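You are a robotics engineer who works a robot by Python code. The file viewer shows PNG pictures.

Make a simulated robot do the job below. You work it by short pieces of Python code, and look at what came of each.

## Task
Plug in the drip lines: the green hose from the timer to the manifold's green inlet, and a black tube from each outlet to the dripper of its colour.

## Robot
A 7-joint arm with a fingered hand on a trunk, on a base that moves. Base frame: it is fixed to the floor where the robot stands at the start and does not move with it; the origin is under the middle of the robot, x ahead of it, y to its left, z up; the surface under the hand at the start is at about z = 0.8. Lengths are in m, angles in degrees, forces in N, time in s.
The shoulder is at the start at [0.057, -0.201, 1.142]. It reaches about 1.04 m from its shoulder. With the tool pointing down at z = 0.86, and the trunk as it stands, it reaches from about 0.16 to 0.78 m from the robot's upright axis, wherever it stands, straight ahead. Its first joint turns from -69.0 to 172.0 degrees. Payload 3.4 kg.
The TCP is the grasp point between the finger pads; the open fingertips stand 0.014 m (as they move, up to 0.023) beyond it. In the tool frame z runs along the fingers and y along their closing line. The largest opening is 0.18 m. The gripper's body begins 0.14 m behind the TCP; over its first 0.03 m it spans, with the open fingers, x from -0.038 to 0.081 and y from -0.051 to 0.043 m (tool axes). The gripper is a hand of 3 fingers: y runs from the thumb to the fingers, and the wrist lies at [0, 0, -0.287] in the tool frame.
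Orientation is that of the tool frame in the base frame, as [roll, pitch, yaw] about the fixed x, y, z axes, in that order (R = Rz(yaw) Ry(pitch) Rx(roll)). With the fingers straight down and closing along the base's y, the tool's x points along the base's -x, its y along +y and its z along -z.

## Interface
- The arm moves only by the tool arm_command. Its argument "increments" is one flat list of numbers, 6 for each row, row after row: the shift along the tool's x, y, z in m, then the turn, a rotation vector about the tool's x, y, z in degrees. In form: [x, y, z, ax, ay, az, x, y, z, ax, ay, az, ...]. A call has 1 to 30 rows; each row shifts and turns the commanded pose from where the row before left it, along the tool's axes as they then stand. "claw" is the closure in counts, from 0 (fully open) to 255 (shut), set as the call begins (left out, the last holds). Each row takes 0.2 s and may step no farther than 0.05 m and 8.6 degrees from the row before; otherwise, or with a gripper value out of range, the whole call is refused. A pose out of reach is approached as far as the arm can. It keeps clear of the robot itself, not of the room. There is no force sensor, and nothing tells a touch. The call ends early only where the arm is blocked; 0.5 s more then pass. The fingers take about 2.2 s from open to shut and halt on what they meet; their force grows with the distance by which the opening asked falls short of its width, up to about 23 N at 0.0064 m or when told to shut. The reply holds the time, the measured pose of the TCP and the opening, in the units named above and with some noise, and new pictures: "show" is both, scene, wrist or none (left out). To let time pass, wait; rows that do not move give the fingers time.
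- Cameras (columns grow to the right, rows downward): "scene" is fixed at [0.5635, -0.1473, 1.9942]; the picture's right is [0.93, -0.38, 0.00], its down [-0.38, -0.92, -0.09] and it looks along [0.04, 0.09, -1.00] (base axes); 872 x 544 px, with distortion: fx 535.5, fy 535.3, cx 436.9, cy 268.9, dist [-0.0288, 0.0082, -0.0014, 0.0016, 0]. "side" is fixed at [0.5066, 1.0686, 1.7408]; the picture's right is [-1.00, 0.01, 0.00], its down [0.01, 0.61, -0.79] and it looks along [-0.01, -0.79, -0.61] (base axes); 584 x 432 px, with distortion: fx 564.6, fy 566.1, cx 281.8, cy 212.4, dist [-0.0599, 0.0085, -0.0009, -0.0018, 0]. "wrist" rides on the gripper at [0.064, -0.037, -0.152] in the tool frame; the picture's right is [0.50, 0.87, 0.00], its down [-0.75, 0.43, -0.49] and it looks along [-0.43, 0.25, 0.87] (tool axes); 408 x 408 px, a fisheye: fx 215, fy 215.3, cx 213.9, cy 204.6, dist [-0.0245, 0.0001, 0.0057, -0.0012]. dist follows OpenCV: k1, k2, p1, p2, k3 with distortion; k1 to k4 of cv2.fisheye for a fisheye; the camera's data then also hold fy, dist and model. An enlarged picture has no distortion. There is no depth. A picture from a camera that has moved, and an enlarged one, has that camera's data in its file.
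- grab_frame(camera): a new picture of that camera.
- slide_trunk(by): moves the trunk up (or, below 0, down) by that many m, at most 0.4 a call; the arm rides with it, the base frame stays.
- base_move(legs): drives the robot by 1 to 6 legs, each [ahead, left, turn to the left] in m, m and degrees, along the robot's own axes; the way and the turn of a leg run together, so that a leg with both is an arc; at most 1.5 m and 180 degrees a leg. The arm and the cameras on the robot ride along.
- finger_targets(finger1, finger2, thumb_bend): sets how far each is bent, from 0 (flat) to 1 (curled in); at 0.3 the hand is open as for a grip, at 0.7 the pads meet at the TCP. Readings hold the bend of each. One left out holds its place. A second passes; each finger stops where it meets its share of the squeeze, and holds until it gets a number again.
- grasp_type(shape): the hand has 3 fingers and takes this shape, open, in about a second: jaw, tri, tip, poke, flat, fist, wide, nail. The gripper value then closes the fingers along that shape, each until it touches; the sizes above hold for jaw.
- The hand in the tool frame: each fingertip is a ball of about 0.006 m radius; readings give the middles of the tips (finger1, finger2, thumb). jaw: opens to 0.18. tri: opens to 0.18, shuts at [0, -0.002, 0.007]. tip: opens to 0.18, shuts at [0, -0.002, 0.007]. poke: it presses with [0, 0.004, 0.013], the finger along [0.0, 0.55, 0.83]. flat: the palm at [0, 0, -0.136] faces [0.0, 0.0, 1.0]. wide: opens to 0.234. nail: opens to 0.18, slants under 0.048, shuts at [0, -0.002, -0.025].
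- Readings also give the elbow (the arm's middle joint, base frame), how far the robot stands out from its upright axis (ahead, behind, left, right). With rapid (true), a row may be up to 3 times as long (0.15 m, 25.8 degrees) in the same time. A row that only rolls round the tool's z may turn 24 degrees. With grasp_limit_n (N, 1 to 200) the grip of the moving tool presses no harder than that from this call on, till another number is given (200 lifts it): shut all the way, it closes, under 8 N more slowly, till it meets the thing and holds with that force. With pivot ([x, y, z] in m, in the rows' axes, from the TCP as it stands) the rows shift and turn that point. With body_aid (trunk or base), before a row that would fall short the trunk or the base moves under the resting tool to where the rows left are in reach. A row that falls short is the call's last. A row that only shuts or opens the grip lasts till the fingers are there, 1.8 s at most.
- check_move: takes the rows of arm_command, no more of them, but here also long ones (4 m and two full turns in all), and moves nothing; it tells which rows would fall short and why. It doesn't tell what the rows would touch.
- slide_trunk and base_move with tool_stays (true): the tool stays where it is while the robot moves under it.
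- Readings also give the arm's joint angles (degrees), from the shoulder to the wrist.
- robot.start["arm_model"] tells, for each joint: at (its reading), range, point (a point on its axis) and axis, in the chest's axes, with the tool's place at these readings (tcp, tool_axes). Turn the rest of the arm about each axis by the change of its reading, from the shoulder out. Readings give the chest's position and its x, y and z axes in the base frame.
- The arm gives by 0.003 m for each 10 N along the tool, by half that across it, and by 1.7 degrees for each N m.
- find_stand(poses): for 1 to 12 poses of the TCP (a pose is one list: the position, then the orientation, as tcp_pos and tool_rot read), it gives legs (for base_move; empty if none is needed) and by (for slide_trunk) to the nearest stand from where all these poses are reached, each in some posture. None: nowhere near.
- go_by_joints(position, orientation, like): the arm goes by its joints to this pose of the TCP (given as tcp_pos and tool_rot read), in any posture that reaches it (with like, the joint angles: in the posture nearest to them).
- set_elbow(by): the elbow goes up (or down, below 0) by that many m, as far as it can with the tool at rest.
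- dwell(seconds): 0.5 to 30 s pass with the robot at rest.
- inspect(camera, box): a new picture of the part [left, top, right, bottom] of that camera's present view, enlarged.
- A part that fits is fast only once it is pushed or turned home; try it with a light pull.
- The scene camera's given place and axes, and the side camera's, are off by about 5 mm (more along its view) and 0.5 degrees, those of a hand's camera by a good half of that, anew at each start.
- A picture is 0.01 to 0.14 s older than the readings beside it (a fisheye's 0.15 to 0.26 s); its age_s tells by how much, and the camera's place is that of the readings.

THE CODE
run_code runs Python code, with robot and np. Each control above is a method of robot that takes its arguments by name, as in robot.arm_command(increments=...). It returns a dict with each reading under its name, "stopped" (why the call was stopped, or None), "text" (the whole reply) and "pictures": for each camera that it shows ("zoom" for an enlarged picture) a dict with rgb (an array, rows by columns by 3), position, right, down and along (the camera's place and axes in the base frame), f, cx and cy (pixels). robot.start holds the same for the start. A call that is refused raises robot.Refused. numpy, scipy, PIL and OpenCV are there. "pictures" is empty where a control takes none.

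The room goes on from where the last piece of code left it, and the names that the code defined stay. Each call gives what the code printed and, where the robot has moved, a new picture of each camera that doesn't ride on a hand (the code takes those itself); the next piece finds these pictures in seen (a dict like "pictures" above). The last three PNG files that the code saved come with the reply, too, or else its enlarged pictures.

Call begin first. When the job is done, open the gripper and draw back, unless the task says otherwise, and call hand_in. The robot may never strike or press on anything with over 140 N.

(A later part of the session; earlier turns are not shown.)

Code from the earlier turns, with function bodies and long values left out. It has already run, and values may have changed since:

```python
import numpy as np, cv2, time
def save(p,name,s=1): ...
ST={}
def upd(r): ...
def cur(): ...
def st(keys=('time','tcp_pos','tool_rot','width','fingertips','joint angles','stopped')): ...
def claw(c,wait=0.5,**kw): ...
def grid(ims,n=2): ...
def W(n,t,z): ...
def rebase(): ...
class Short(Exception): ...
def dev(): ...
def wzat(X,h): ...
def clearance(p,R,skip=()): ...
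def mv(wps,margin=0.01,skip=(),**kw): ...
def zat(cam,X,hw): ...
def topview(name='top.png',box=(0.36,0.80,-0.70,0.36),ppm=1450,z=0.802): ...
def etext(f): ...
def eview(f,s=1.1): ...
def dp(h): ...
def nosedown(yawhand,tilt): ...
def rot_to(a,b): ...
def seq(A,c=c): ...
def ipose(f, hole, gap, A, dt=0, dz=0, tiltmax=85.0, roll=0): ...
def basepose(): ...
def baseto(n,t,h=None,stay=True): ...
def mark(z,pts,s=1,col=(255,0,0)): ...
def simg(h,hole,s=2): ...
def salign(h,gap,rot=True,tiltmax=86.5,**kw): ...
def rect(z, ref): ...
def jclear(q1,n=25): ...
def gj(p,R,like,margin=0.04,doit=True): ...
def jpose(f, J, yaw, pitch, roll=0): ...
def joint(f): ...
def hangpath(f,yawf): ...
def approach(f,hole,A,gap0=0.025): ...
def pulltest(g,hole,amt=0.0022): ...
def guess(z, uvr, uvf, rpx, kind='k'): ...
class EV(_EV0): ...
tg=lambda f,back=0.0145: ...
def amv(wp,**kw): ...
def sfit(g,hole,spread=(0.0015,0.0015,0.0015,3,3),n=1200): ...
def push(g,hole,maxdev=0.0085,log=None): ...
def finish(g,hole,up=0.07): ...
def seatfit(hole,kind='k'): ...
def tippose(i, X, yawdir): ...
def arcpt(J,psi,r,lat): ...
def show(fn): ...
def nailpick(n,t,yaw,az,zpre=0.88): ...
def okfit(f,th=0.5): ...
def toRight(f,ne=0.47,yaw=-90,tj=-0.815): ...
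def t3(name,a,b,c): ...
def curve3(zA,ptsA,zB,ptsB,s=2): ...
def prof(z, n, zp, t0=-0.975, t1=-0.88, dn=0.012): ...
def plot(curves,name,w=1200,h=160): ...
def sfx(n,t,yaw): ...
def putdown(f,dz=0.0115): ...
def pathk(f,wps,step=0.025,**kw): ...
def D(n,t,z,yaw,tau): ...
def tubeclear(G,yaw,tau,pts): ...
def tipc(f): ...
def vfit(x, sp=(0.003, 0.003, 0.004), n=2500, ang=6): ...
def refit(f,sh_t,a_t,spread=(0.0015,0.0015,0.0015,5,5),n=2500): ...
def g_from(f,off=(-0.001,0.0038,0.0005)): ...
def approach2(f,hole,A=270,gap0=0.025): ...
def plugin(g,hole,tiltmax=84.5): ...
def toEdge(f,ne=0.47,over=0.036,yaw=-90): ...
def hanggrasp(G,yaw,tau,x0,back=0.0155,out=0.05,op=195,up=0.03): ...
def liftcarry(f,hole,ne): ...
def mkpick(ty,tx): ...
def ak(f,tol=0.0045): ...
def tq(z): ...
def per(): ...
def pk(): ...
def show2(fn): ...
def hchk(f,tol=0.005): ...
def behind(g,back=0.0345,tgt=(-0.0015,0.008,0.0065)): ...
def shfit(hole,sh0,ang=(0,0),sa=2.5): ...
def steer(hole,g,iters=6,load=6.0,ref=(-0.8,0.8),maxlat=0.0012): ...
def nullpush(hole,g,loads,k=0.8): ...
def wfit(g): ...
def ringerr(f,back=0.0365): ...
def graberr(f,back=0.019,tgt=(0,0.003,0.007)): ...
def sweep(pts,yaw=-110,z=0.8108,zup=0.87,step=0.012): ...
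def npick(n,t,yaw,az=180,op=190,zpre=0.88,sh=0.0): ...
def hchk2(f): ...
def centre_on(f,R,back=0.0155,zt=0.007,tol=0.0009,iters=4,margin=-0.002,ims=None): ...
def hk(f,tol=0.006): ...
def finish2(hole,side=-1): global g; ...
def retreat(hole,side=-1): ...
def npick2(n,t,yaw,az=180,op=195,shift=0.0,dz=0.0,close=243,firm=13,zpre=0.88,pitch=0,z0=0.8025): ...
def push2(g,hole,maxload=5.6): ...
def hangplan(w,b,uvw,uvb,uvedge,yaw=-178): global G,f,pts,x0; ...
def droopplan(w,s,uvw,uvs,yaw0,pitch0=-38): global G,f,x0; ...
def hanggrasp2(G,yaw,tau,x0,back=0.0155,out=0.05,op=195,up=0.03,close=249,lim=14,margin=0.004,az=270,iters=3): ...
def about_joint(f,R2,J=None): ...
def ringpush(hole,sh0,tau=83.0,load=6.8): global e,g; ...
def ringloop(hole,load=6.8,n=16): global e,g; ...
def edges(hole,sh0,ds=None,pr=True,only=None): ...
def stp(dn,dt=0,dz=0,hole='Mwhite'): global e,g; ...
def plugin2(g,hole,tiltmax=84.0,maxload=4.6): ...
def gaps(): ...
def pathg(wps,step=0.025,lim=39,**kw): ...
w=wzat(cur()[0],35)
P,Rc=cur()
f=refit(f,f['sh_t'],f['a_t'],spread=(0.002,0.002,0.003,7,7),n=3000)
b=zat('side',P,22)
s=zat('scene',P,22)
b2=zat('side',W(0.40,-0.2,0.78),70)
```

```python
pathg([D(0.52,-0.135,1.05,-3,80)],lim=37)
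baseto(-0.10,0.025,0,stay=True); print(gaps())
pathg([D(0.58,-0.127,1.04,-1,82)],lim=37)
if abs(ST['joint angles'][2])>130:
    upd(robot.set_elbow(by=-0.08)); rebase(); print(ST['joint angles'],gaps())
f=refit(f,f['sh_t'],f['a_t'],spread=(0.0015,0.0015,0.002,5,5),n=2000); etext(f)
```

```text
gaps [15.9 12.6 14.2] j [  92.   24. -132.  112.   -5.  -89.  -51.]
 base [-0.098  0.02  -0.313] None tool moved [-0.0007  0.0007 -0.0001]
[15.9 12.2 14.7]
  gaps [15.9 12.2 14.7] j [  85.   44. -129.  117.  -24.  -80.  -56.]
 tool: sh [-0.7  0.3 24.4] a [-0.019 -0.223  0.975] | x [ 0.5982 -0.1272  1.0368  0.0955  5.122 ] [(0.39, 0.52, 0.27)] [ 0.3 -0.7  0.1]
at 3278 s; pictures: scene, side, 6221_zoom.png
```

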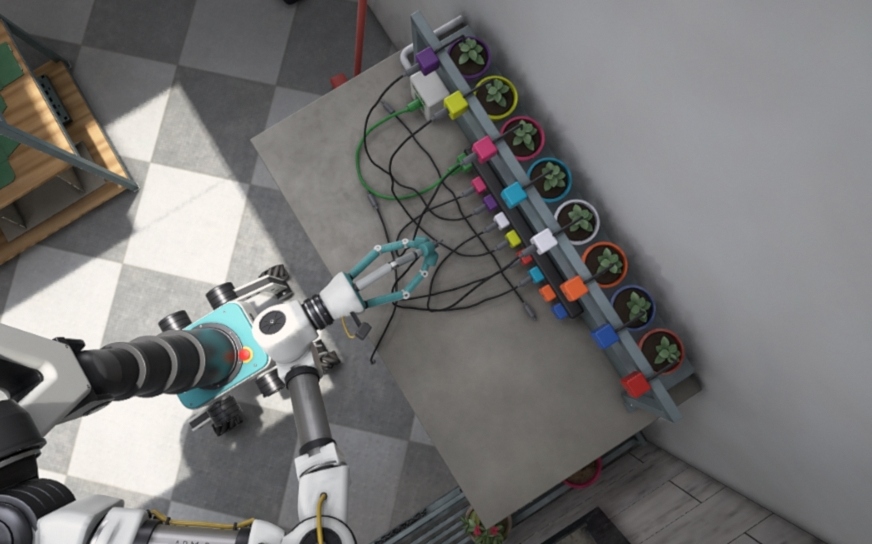

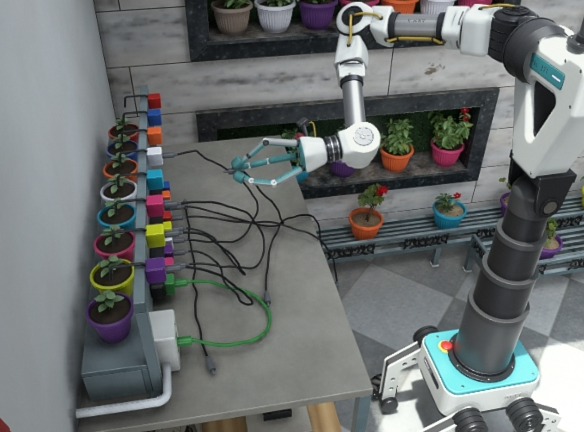

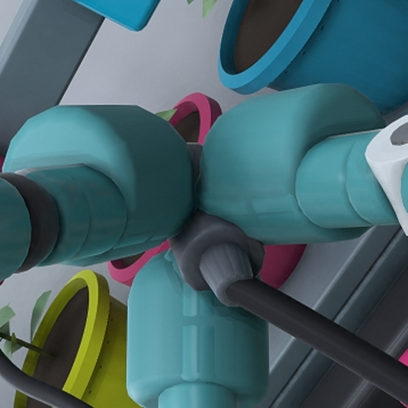

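```python
pathg([D(0.64,-0.126,1.037,0,80)],lim=37,step=0.015)
f=refit(f,f['sh_t'],f['a_t'],spread=(0.0015,0.0015,0.002,5,5),n=2000); etext(f)
b=zat('side',W(0.56,-0.18,0.91),80); s=zat('scene',W(0.55,-0.2,0.88),90)
save(grid([b,s]),'g5.png')
```

```text
gaps [15.9 13.  15.1] j [  85.   43. -123.  108.  -20.  -70.  -58.]
 tool: sh [-0.8  0.1 24.9] a [-0.017 -0.22   0.975] | x [ 0.6579 -0.1259  1.0354  1.1822  2.7894] [(0.39, 0.52, 0.27)] [ 0.5 -0.3  2.5]
at 3282 s; pictures: scene, side, g5.png
```

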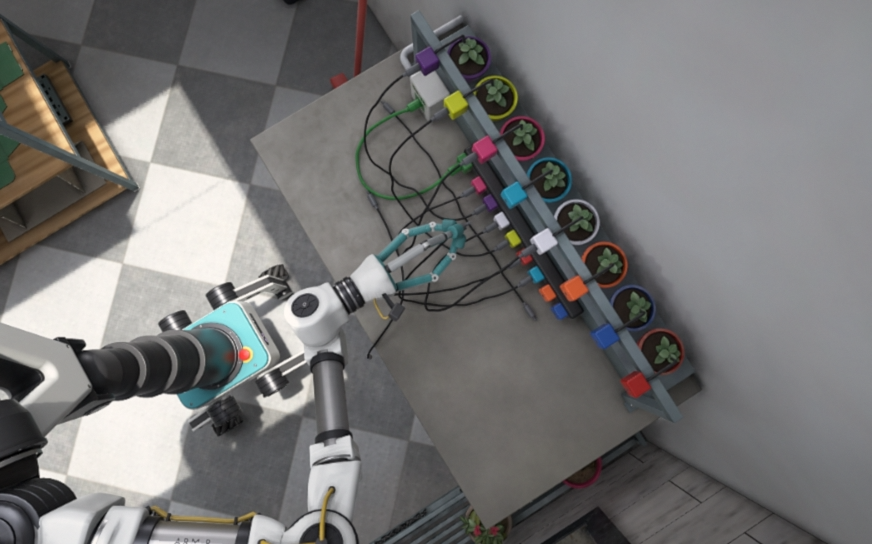

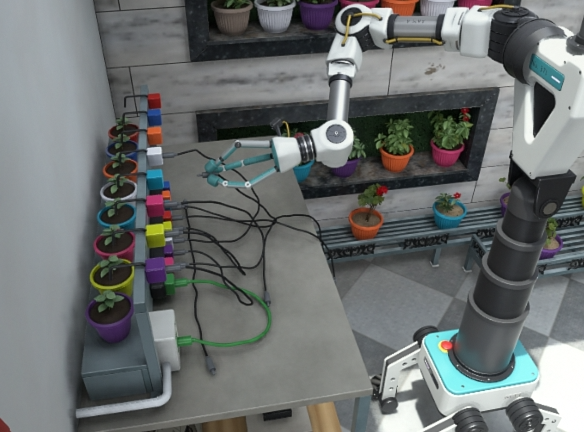

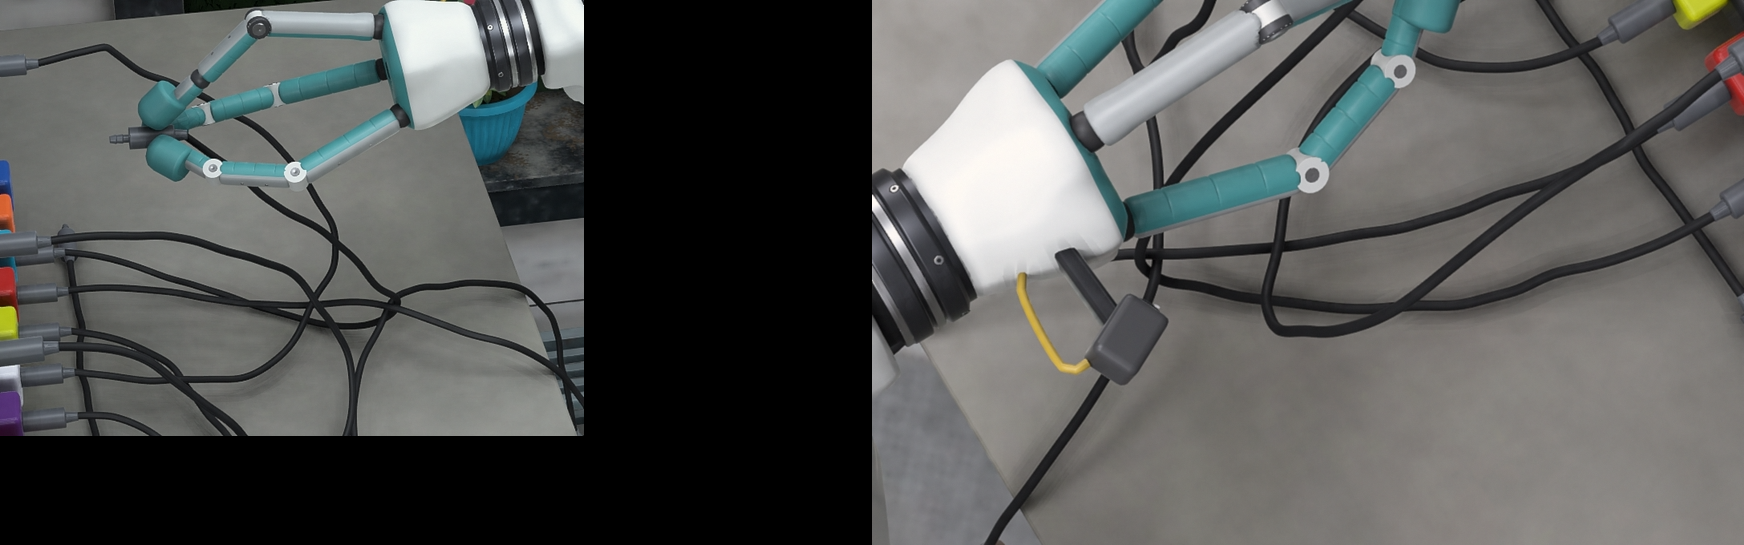

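```python
g=approach2(f,'Dcyan'); print(gaps()); save(grid(simg(g,'Dcyan')),'a2.png')
```

```text
tool: sh [-0.8  0.4 25.2] a [-0.014 -0.22   0.975] | x [ 0.658  -0.1262  1.0347  0.9772  2.8108] [(0.39, 0.52, 0.27)] [ 0.5 -0.3  2.5]
  tip [-22.2   0.6   0.6] sh [-33.8   0.2   0.7] ang [ 1.8 -0.4] tool [-2.2  5.4 26.4] [(0.5, 0.71, 0.57), (0.37, 0.55, 0.59)] dev [ 1.7 -0.2  0.8]
[15.9 12.3 14.5]
at 3286 s; pictures: scene, side, a2.png
```

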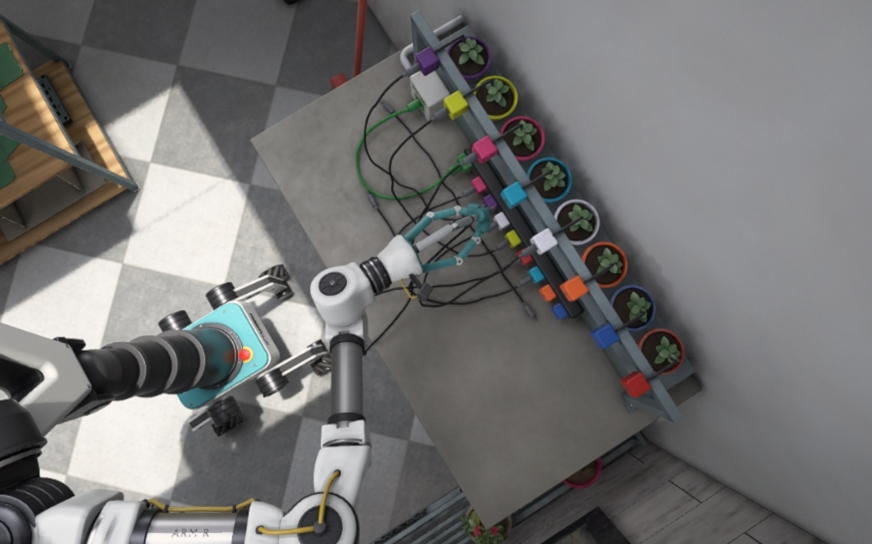

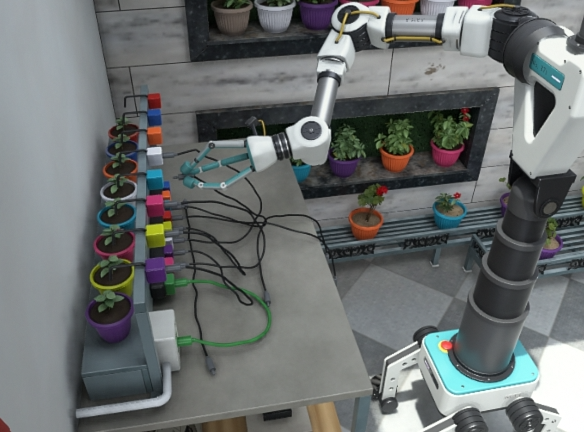

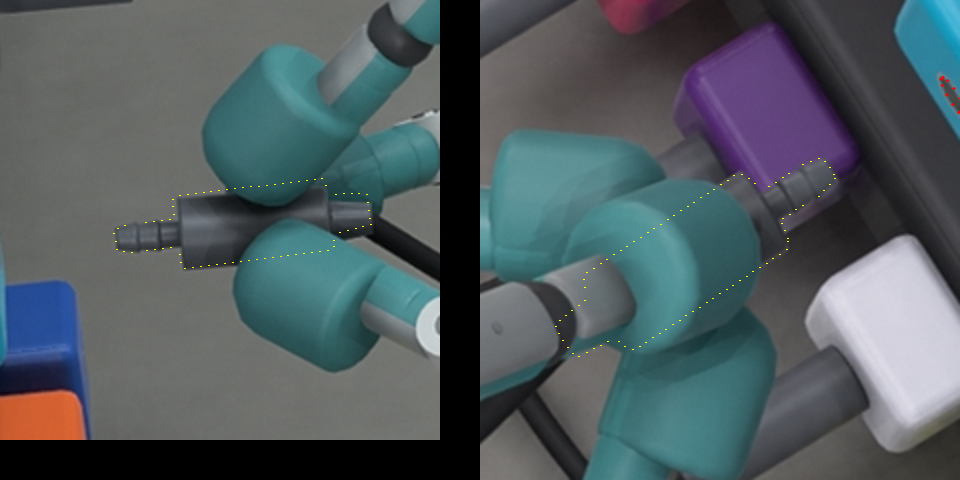

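```python
g=plugin2(g,'Dcyan',tiltmax=88); print(gaps()); save(grid(simg(g,'Dcyan')),'a3.png')
```

```text
tip [-12.4  -0.2  -0. ] sh [-24.   -0.   -0.6] ang [-0.7  2.6] tool [-1.5  4.9 28.2] [(0.52, 0.64, 0.63), (0.43, 0.44, 0.62)] dev [-0.5  0.6 -0. ]
  tip [-3.2  0.1 -0.3] sh [-14.7   0.3  -0.9] ang [-0.9  2.6] tool [-2.8  5.5 28.6] [(0.54, 0.66, 0.63), (0.35, 0.46, 0.56)] dev [-1.1 -0.6  0.3]
  tip [-0.5 -0.3 -0.2] sh [-12.1  -0.1  -0.8] ang [-1.   2.9] tool [-2.8  4.  27.2] [(0.47, 0.65, 0.56), (0.34, 0.46, 0.54)] dev [ 0.1 -0.9 -1.7]
  tip [2.2 0.2 0.5] sh [-9.3  0.8 -0.2] ang [-2.8  3.2] tool [-2.6  5.  26.6] [(0.44, 0.67, 0.59), (0.33, 0.48, 0.48)] dev [ 1.3 -0.1 -0.2]
  tip [2.3 0.  0.4] sh [-9.3  0.6 -0. ] ang [-3.1  2.1] tool [-2.3  4.3 26.3] [(0.49, 0.66, 0.54), (0.33, 0.44, 0.46)] dev [-0.7  1.  -1.5]
  tip [ 3.6 -0.2  0.4] sh [-8.   0.4  0.1] ang [-3.2  1.6] tool [-3.1  5.6 27.1] [(0.46, 0.64, 0.53), (0.37, 0.43, 0.49)] dev [-2.1  1.  -0.4]
  tip [ 5.3 -0.   0.5] sh [-6.3  0.4  0.1] ang [-2.2  2.2] tool [-2.3  4.6 26.9] [(0.45, 0.68, 0.54), (0.33, 0.45, 0.48)] dev [-2.6  2.7 -1.7]
  tip [ 5.9 -0.4  0.2] sh [-5.7 -0.2 -0.2] ang [-0.9  1.8] tool [-3.9  4.5 25.6] [(0.46, 0.66, 0.56), (0.33, 0.44, 0.48)] dev [-3.1  1.2 -2.6]
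  tip [ 6.8 -0.1  0.5] sh [-4.8  0.2  0.4] ang [-1.2  0.5] tool [-3.1  5.2 26.5] [(0.45, 0.66, 0.52), (0.3, 0.46, 0.47)] dev [-5.   2.4 -1.6]
[17.1 12.1 17.6]
at 3300 s; pictures: scene, side, a.png, a3.png
```

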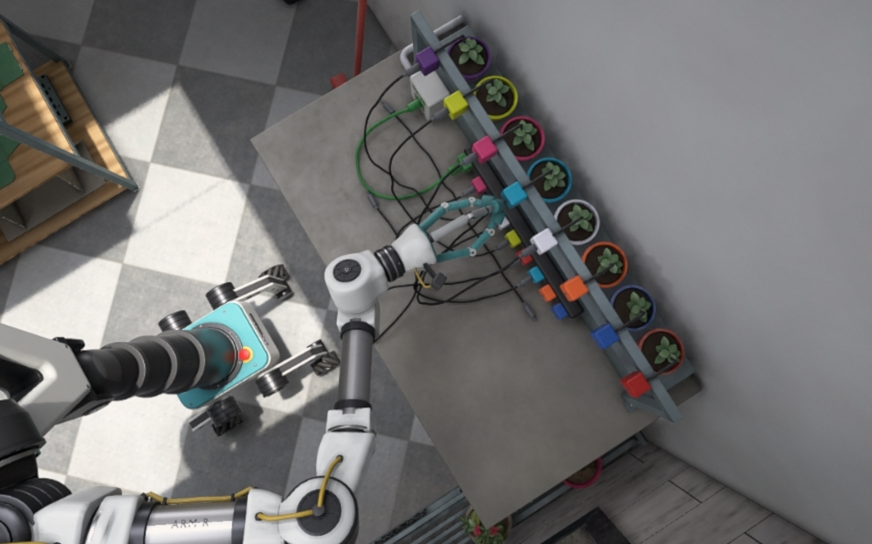

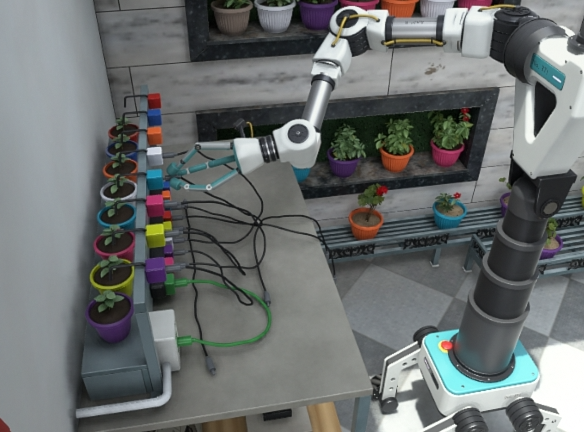

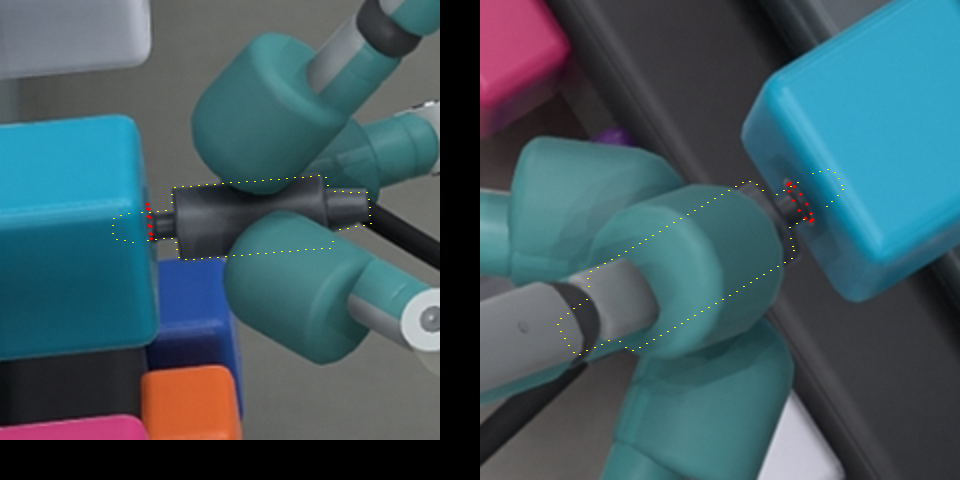

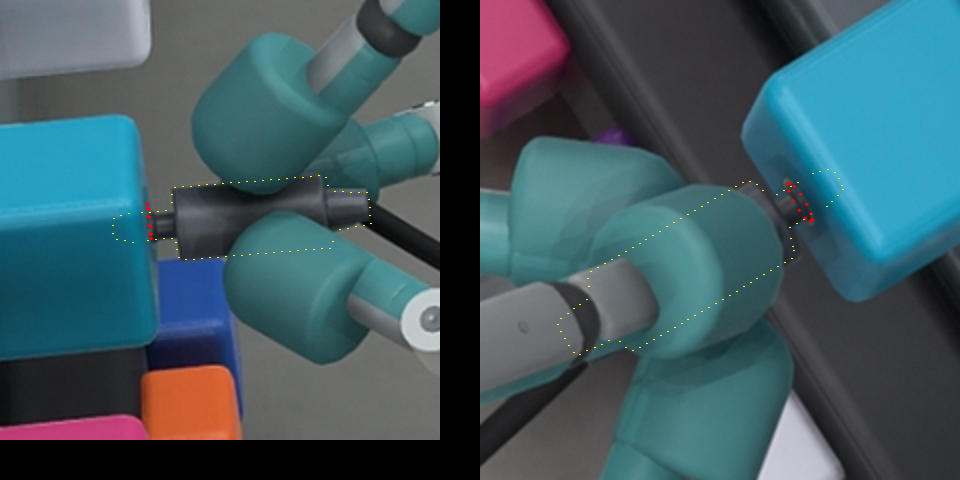

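```python
g=ringpush('Dcyan',-0.0046,tau=86); save(grid(simg(g,'Dcyan')),'a4.png')
```

```text
tip [7.  0.2 0.4] sh [-4.6  0.3  0.3] ang [-0.4  0.8] tool [-5.7  6.8 26.8] [(0.45, 0.82, 0.64), (0.28, 0.48, 0.33)] dev [ 0.  -0.  -0.3]
  tip [ 6.7 -0.3 -0. ] sh [-4.9 -0.4 -0. ] ang [ 0.7 -0.1] tool [-1.6  2.7 43.1] [(0.51, 0.95, 0.67), (0.38, 0.77, 0.5)] dev [ 0.1 -0.5  0.2]
  ring err [ 0.1 -0.3 -0.7]
  tip [7.2 0.8 0.7] sh [-4.4  0.3  0.2] ang [2.4 2.8] tool [-2.1  2.4 43.3] [(0.47, 0.92, 0.62), (0.46, 0.86, 0.54)] dev [-1.8 -0.3  0.1]
  tip [7.2 0.8 1. ] sh [-4.4  0.3  0.2] ang [2.2 4.2] tool [-1.7  0.9 43.5] [(0.46, 0.89, 0.6), (0.45, 0.86, 0.53)] dev [-4.4  0.1 -1.4]
  tip [7.5 0.7 0.8] sh [-4.1  0.8  0.3] ang [-0.1  2.8] tool [ 0.   1.3 41. ] [(0.47, 0.89, 0.63), (0.45, 0.86, 0.51)] dev [-3.7  1.1 -2.3]
  tip [8.  0.6 0.8] sh [-3.6  0.6  0.5] ang [-0.1  1.3] tool [ 0.2  3.1 41.5] [(0.47, 0.9, 0.59), (0.43, 0.84, 0.44)] dev [-5.8  1.1 -1.3]
  tip [10.3  0.6  0.8] sh [-1.3  0.6  0.6] ang [0.1 1.1] tool [ 0.1  3.4 41.6] [(0.46, 0.88, 0.58), (0.42, 0.82, 0.4)] dev [-4.5  0.8 -1.5]
  tip [10.7  0.7  0.9] sh [-0.9  0.6  0.7] ang [0.3 1.1] tool [-0.8  4.1 40.7] [(0.41, 0.86, 0.51), (0.34, 0.76, 0.4)] dev [-5.5 -0.3 -1.3]
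  tip [10.9  0.7  0.9] sh [-0.7  0.5  0.7] ang [0.7 1.1] tool [-1.1  4.2 40.7] [(0.42, 0.85, 0.41), (0.35, 0.76, 0.4)] dev [-6.5 -0.9 -1.6]
  tip [10.9  0.5  0.9] sh [-0.7  0.5  0.6] ang [0.3 1.5] tool [-0.4  4.9 40.2] [(0.42, 0.84, 0.43), (0.34, 0.74, 0.4)] dev [-6.3 -0.8 -1.4]
  tip [11.5  0.7  0.8] sh [-0.1  0.6  0.6] ang [0.6 1.5] tool [-0.5  5.1 40.8] [(0.41, 0.85, 0.38), (0.38, 0.74, 0.31)] dev [-6.8 -1.1 -1.6]
  tip [11.5  0.7  0.8] sh [-0.1  0.6  0.5] ang [0.5 1.2] tool [-0.5  5.2 40.7] [(0.41, 0.82, 0.38), (0.38, 0.73, 0.31)] dev [-8.1 -1.5 -2. ]
  tip [11.7  0.5  0.8] sh [0.1 0.5 0.6] ang [0.4 1. ] tool [ 0.6  4.9 40.1] [(0.41, 0.84, 0.38), (0.39, 0.74, 0.28)] dev [-7.5 -0.8 -2.6]
  tip [11.   0.5  0.6] sh [-0.6  0.4  0.4] ang [0.4 1. ] tool [ 0.4  5.3 39.2] [(0.41, 0.83, 0.38), (0.35, 0.73, 0.38)] dev [-8.1 -1.4 -3. ]
  tip [11.9  0.7  0.9] sh [0.3 0.5 0.6] ang [1.1 1.5] tool [ 0.3  5.1 40. ] [(0.41, 0.84, 0.4), (0.41, 0.74, 0.33)] dev [-8.2 -1.6 -3. ]
at 3325 s; pictures: scene, side, a4.png
```

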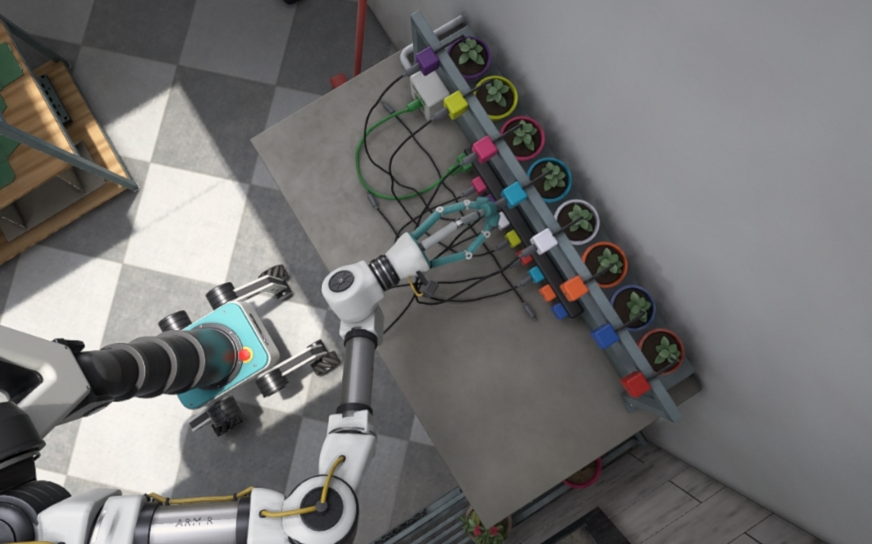

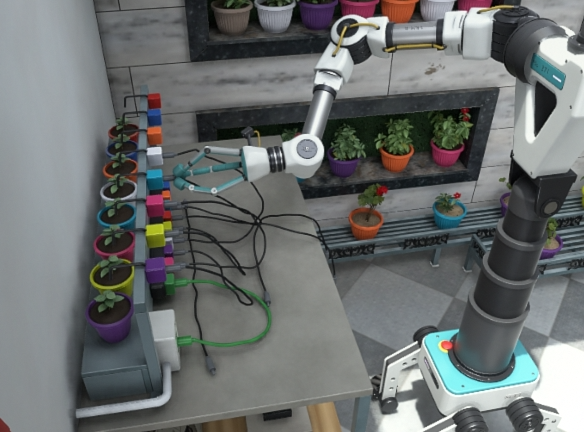

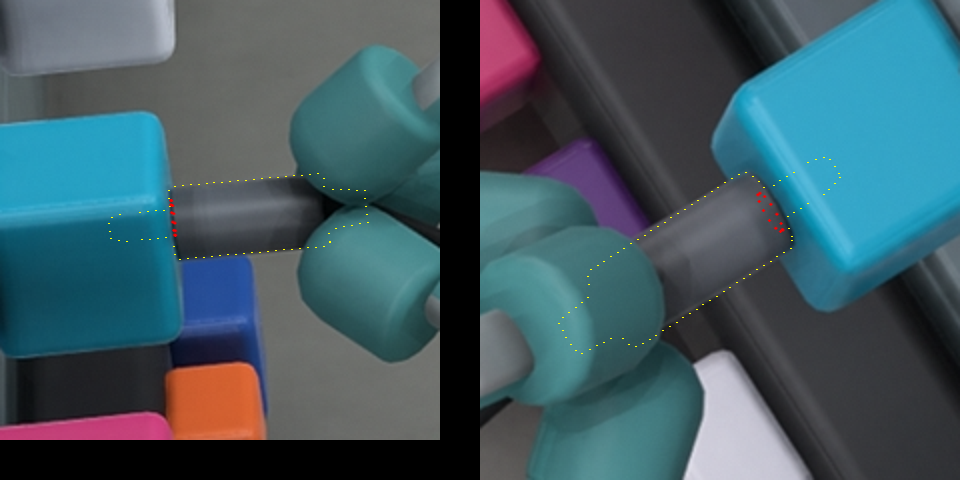

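```python
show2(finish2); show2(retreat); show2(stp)
stp(2.5,0,0,'Dcyan'); finish2('Dcyan',side=0)
```

```text
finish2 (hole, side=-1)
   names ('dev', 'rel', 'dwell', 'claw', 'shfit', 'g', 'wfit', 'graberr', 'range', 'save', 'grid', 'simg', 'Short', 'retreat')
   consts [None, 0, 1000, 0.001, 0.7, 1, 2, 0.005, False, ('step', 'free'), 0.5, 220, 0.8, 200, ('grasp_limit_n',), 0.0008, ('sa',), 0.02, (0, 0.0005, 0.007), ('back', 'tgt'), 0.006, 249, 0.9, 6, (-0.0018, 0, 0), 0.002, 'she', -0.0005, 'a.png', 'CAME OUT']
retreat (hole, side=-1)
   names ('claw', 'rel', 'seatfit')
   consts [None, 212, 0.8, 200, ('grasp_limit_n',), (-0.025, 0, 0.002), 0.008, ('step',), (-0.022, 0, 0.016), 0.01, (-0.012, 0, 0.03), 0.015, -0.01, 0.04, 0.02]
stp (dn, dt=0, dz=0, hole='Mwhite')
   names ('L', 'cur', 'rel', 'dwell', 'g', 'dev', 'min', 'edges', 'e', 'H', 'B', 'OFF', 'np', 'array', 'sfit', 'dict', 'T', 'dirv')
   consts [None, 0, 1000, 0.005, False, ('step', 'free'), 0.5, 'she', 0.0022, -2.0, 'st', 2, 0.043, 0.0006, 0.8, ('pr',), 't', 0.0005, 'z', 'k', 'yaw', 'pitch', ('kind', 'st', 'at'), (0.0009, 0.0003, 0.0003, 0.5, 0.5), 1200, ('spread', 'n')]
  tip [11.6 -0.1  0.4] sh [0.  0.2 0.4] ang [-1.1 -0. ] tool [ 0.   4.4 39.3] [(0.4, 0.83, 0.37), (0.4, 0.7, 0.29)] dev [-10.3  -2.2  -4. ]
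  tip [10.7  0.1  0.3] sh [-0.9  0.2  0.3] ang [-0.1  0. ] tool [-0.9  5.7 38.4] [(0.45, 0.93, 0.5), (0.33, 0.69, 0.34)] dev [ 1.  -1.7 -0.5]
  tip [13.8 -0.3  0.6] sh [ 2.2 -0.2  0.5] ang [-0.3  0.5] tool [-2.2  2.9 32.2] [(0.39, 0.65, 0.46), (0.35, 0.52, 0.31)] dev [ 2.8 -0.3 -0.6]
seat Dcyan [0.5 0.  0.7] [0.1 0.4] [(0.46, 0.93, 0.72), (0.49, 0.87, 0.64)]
at 3343 s; pictures: scene, side, 6398_zoom.png, 6405_zoom.png, 6406_zoom.png
```

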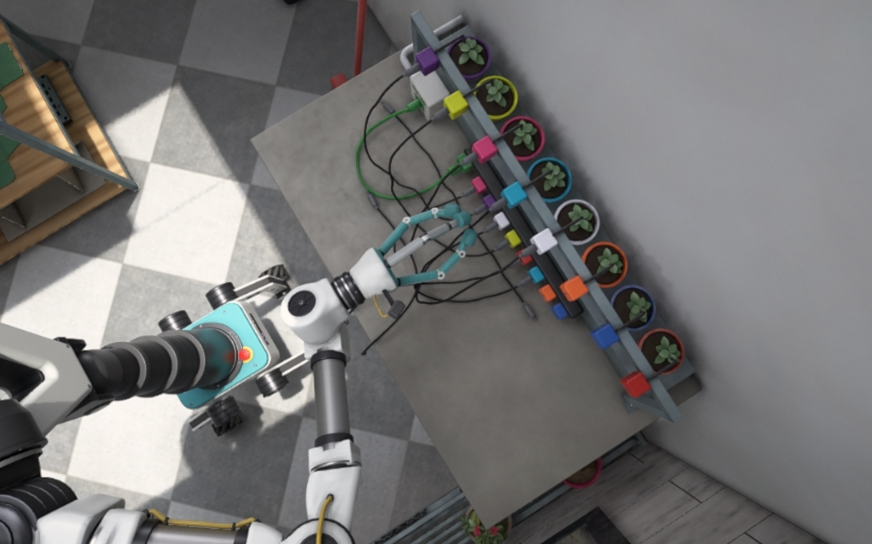

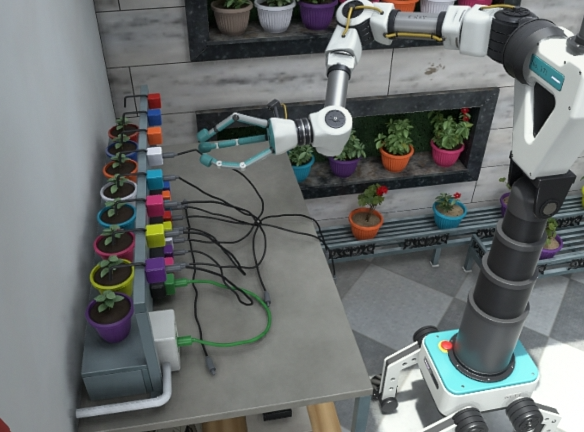

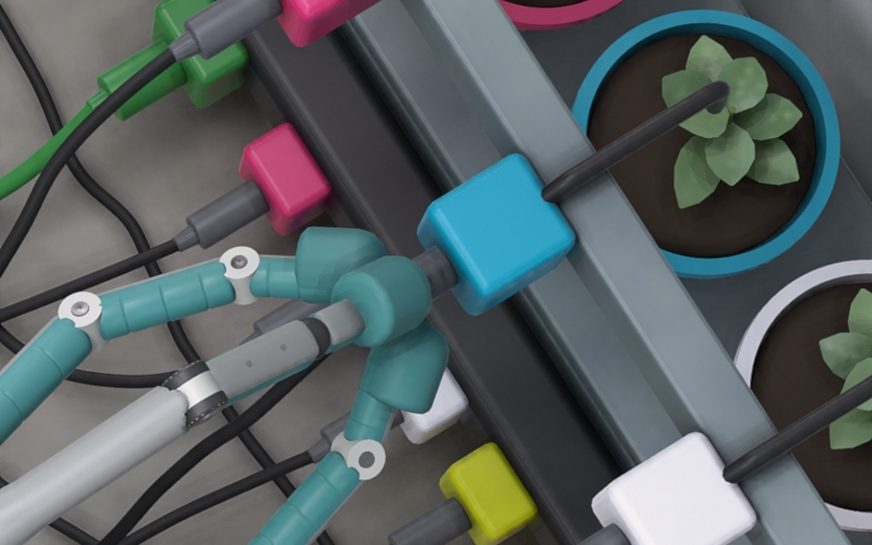

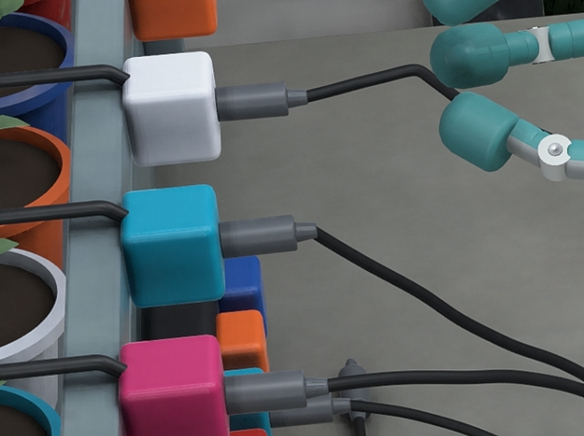

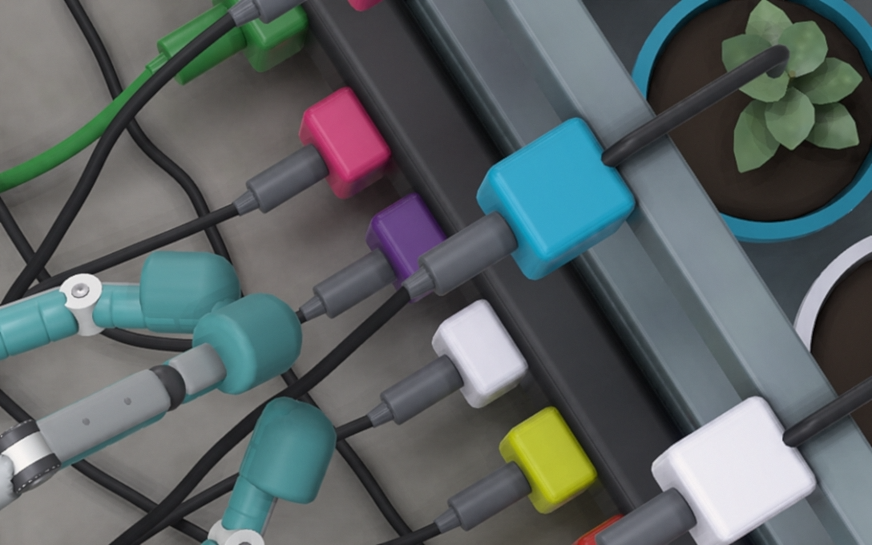

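```python
mv([D(0.60,-0.16,1.11,-3,80),D(0.55,-0.30,1.11,-20,68),D(0.48,-0.42,1.05,-60,38),D(0.40,-0.50,1.0,-100,8)])
st()
topview('top.png',(0.25,0.80,-0.50,0.36),1500)
b=zat('side',W(0.45,-0.19,0.80),75); s=zat('scene',W(0.50,-0.19,0.85),60)
save(grid([b,s]),'g6.png')
```

```text
{'time': 3348.0, 'tcp_pos': [0.4781, -0.423, 1.0067], 'tool_rot': [-172.0, 0.2, 179.8], 'width': 0.0322, 'fingertips': [[0.0186, 0.0108, 0.0065], [-0.0194, 0.0109, 0.0082], [0.0007, -0.0216, 0.0068]], 'joint angles': [96.8, 75.6, -97.9, 106.5, 84.2, -92.7, -49.5], 'stopped': None}
at 3348 s; pictures: scene, side, top.png, g6.png
```

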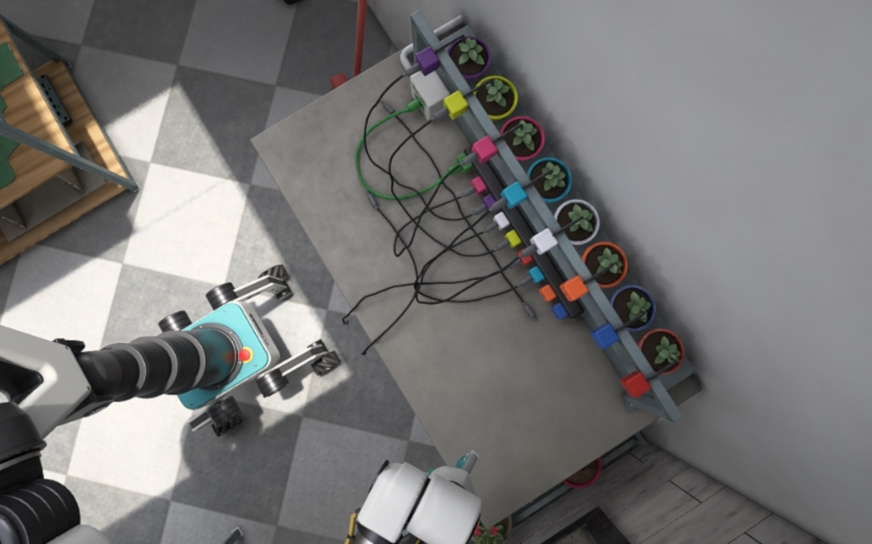

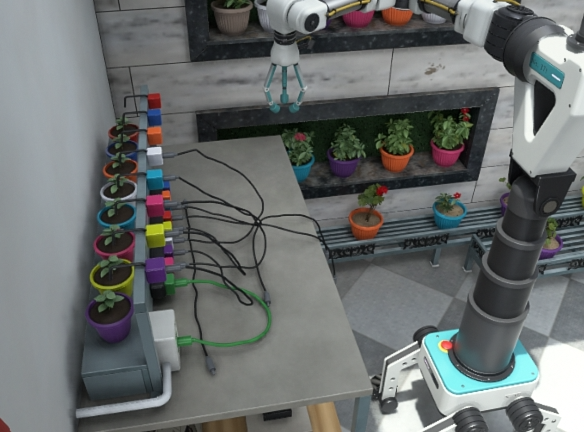

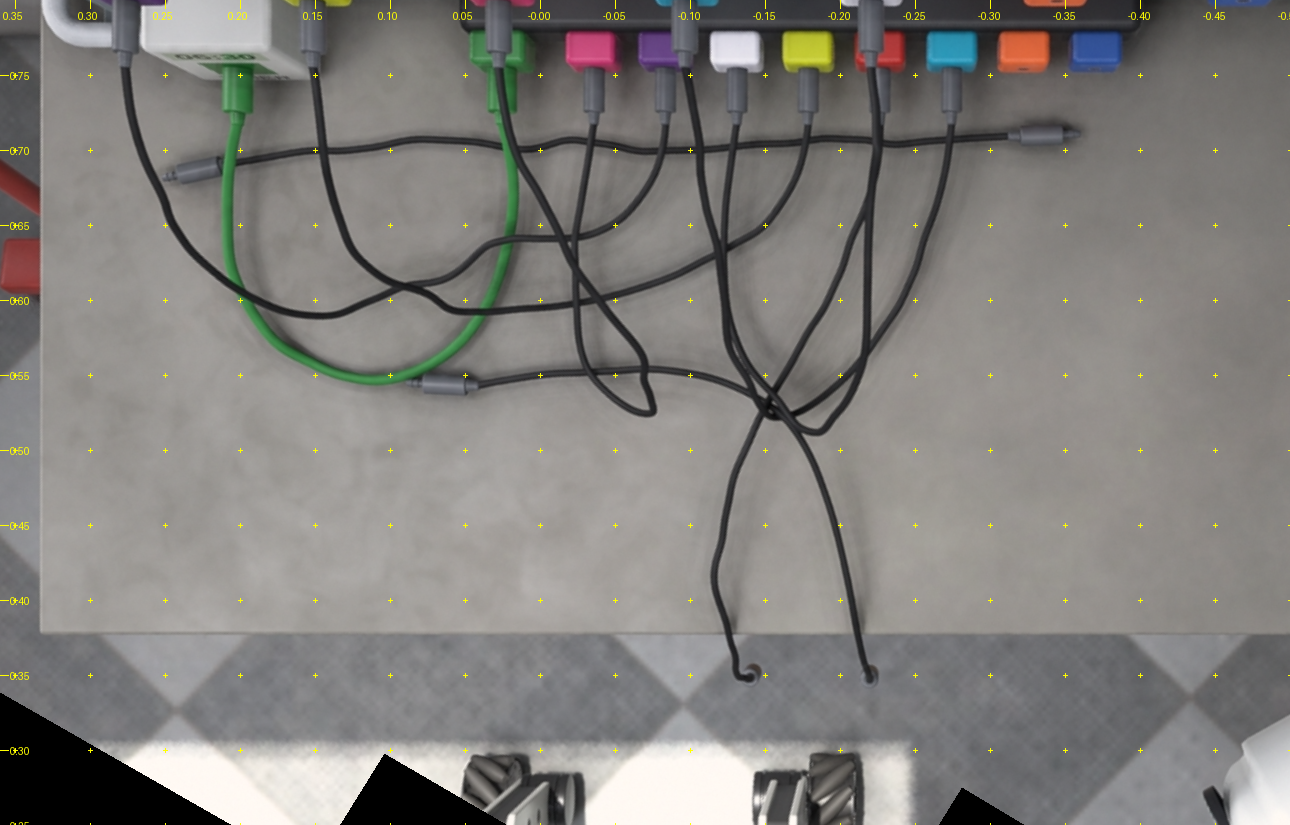

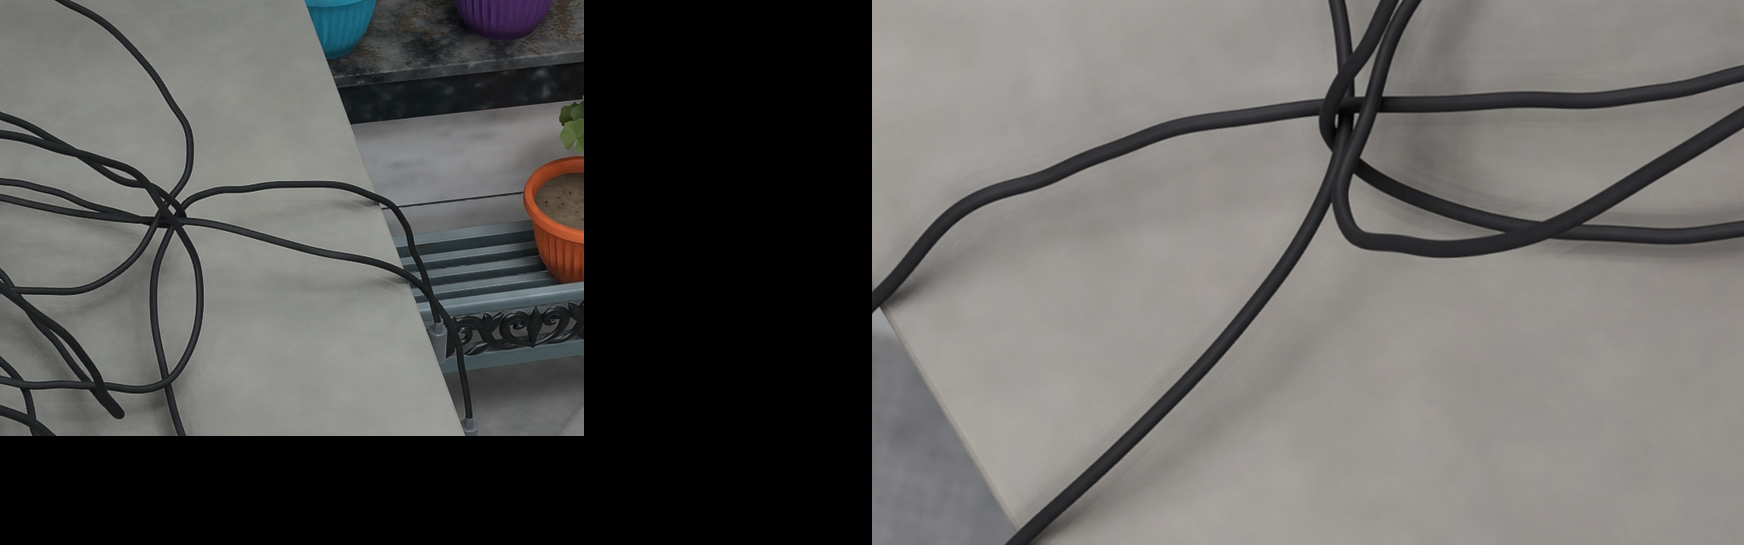

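```python
baseto(-0.10,-0.20,0,stay=True)
claw(245,1.2,grasp_limit_n=200)
mv([D(0.50,-0.46,0.97,-55,30),D(0.60,-0.42,0.92,-15,45),D(0.68,-0.36,0.875,8,50)])
for n_,z_ in ((0.72,0.835),(0.722,0.816),(0.722,0.812)): print(clearance(*D(n_,-0.336,z_,8,50)))
amv(D(0.712,-0.338,0.84,8,50),margin=0.003)
st()
X=W(0.712,-0.336,0.81); s=zat('scene',X,30); b=zat('side',X,25); w=wzat(X,40)
save(grid([s,b,w]),'g7.png')
```

```text
base [-0.101 -0.197 -0.113] None tool moved [0.0001 0.0019 0.0013]
(0.002, 'manifold', (0.001, -0.021, 0.005))
(0.0, 'manifold', (0.001, -0.021, 0.005))
(-0.0024, 'table', (0.018, 0.011, 0.005))
{'time': 3360.8, 'tcp_pos': [0.7531, -0.2142, 0.8421], 'tool_rot': [-130.1, -0.1, -72.3], 'width': 0.0081, 'fingertips': [[0.008, 0.0053, 0.0069], [-0.0081, 0.0055, 0.0065], [0.0011, -0.0098, 0.0071]], 'joint angles': [77.6, 32.2, -119.8, 79.0, 11.7, -33.7, -79.5], 'stopped': None}
at 3361 s; pictures: scene, side, g7.png
```

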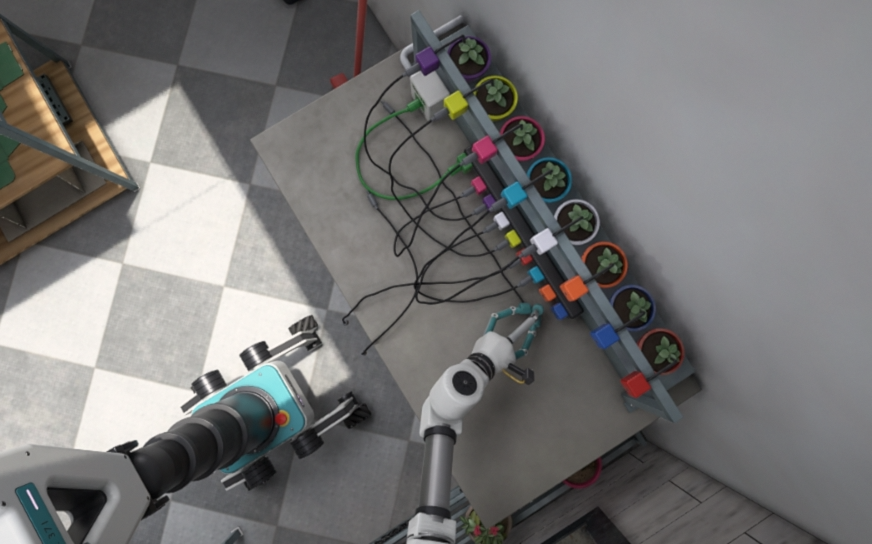

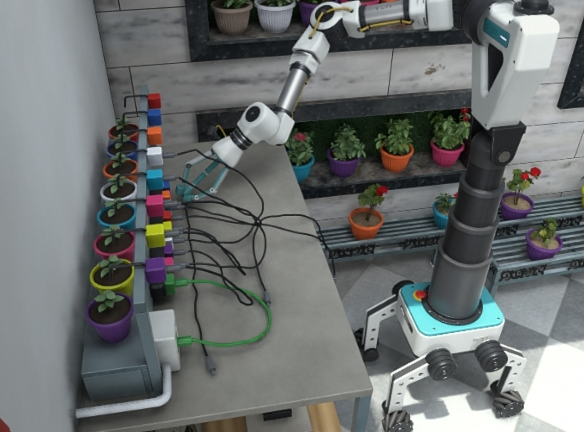

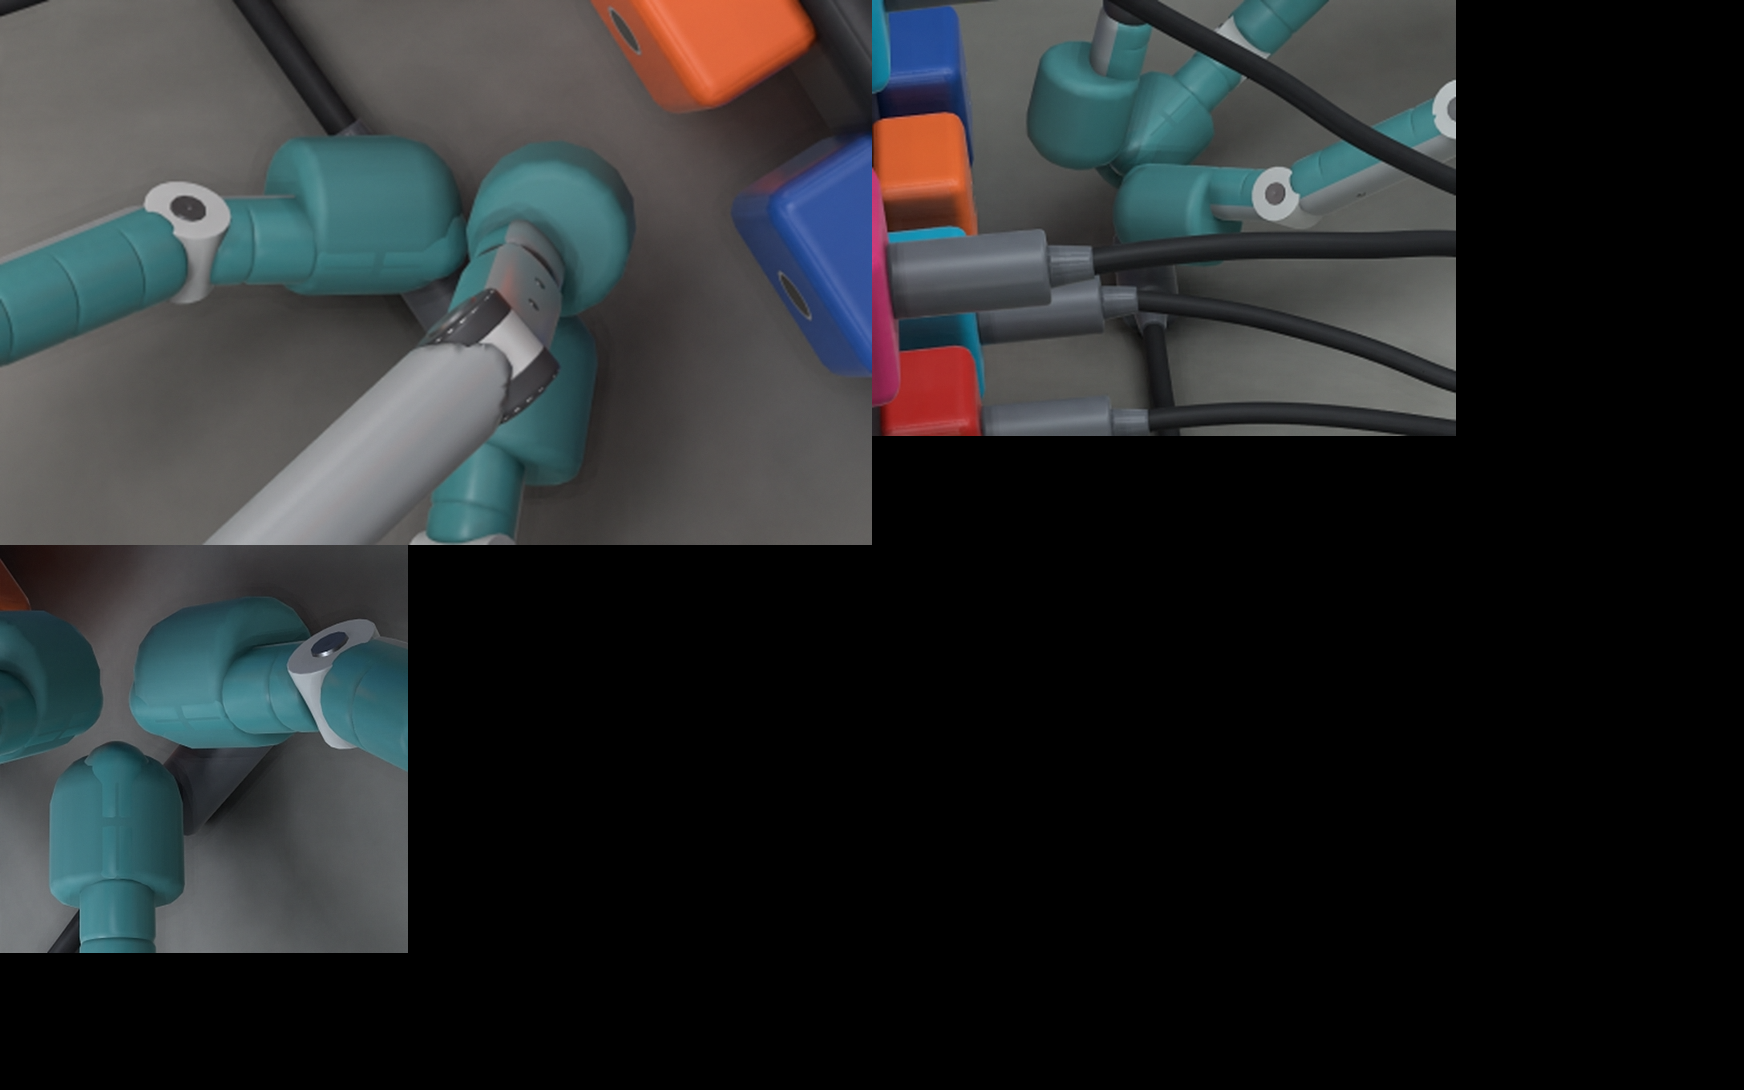

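```python
for tau in (20,28,35):
    print(tau,[ (n_,clearance(*D(n_,-0.338,0.83,8,tau))) for n_ in (0.712,0.72)])
amv(D(0.705,-0.338,0.845,8,28),margin=0.002)
amv(D(0.716,-0.338,0.836,8,28),margin=-0.006)
X=W(0.72,-0.336,0.82); s=zat('scene',X,30); b=zat('side',X,25); w=wzat(X,40)
print(dev()); save(grid([s,b,w]),'g8.png')
```

```text
20 [(0.712, (0.0017, 'manifold', (-0.0, -0.037, -0.022))), (0.72, (-0.0049, 'manifold', (0.001, -0.021, 0.005)))]
28 [(0.712, (0.0045, 'manifold', (0.001, -0.021, 0.005))), (0.72, (-0.0035, 'manifold', (0.001, -0.021, 0.005)))]
35 [(0.712, (0.0061, 'manifold', (0.001, -0.021, 0.005))), (0.72, (-0.0019, 'manifold', (0.001, -0.021, 0.005)))]
[ 0.6 -0.1 -1.2]
at 3363 s; pictures: scene, side, g8.png
```

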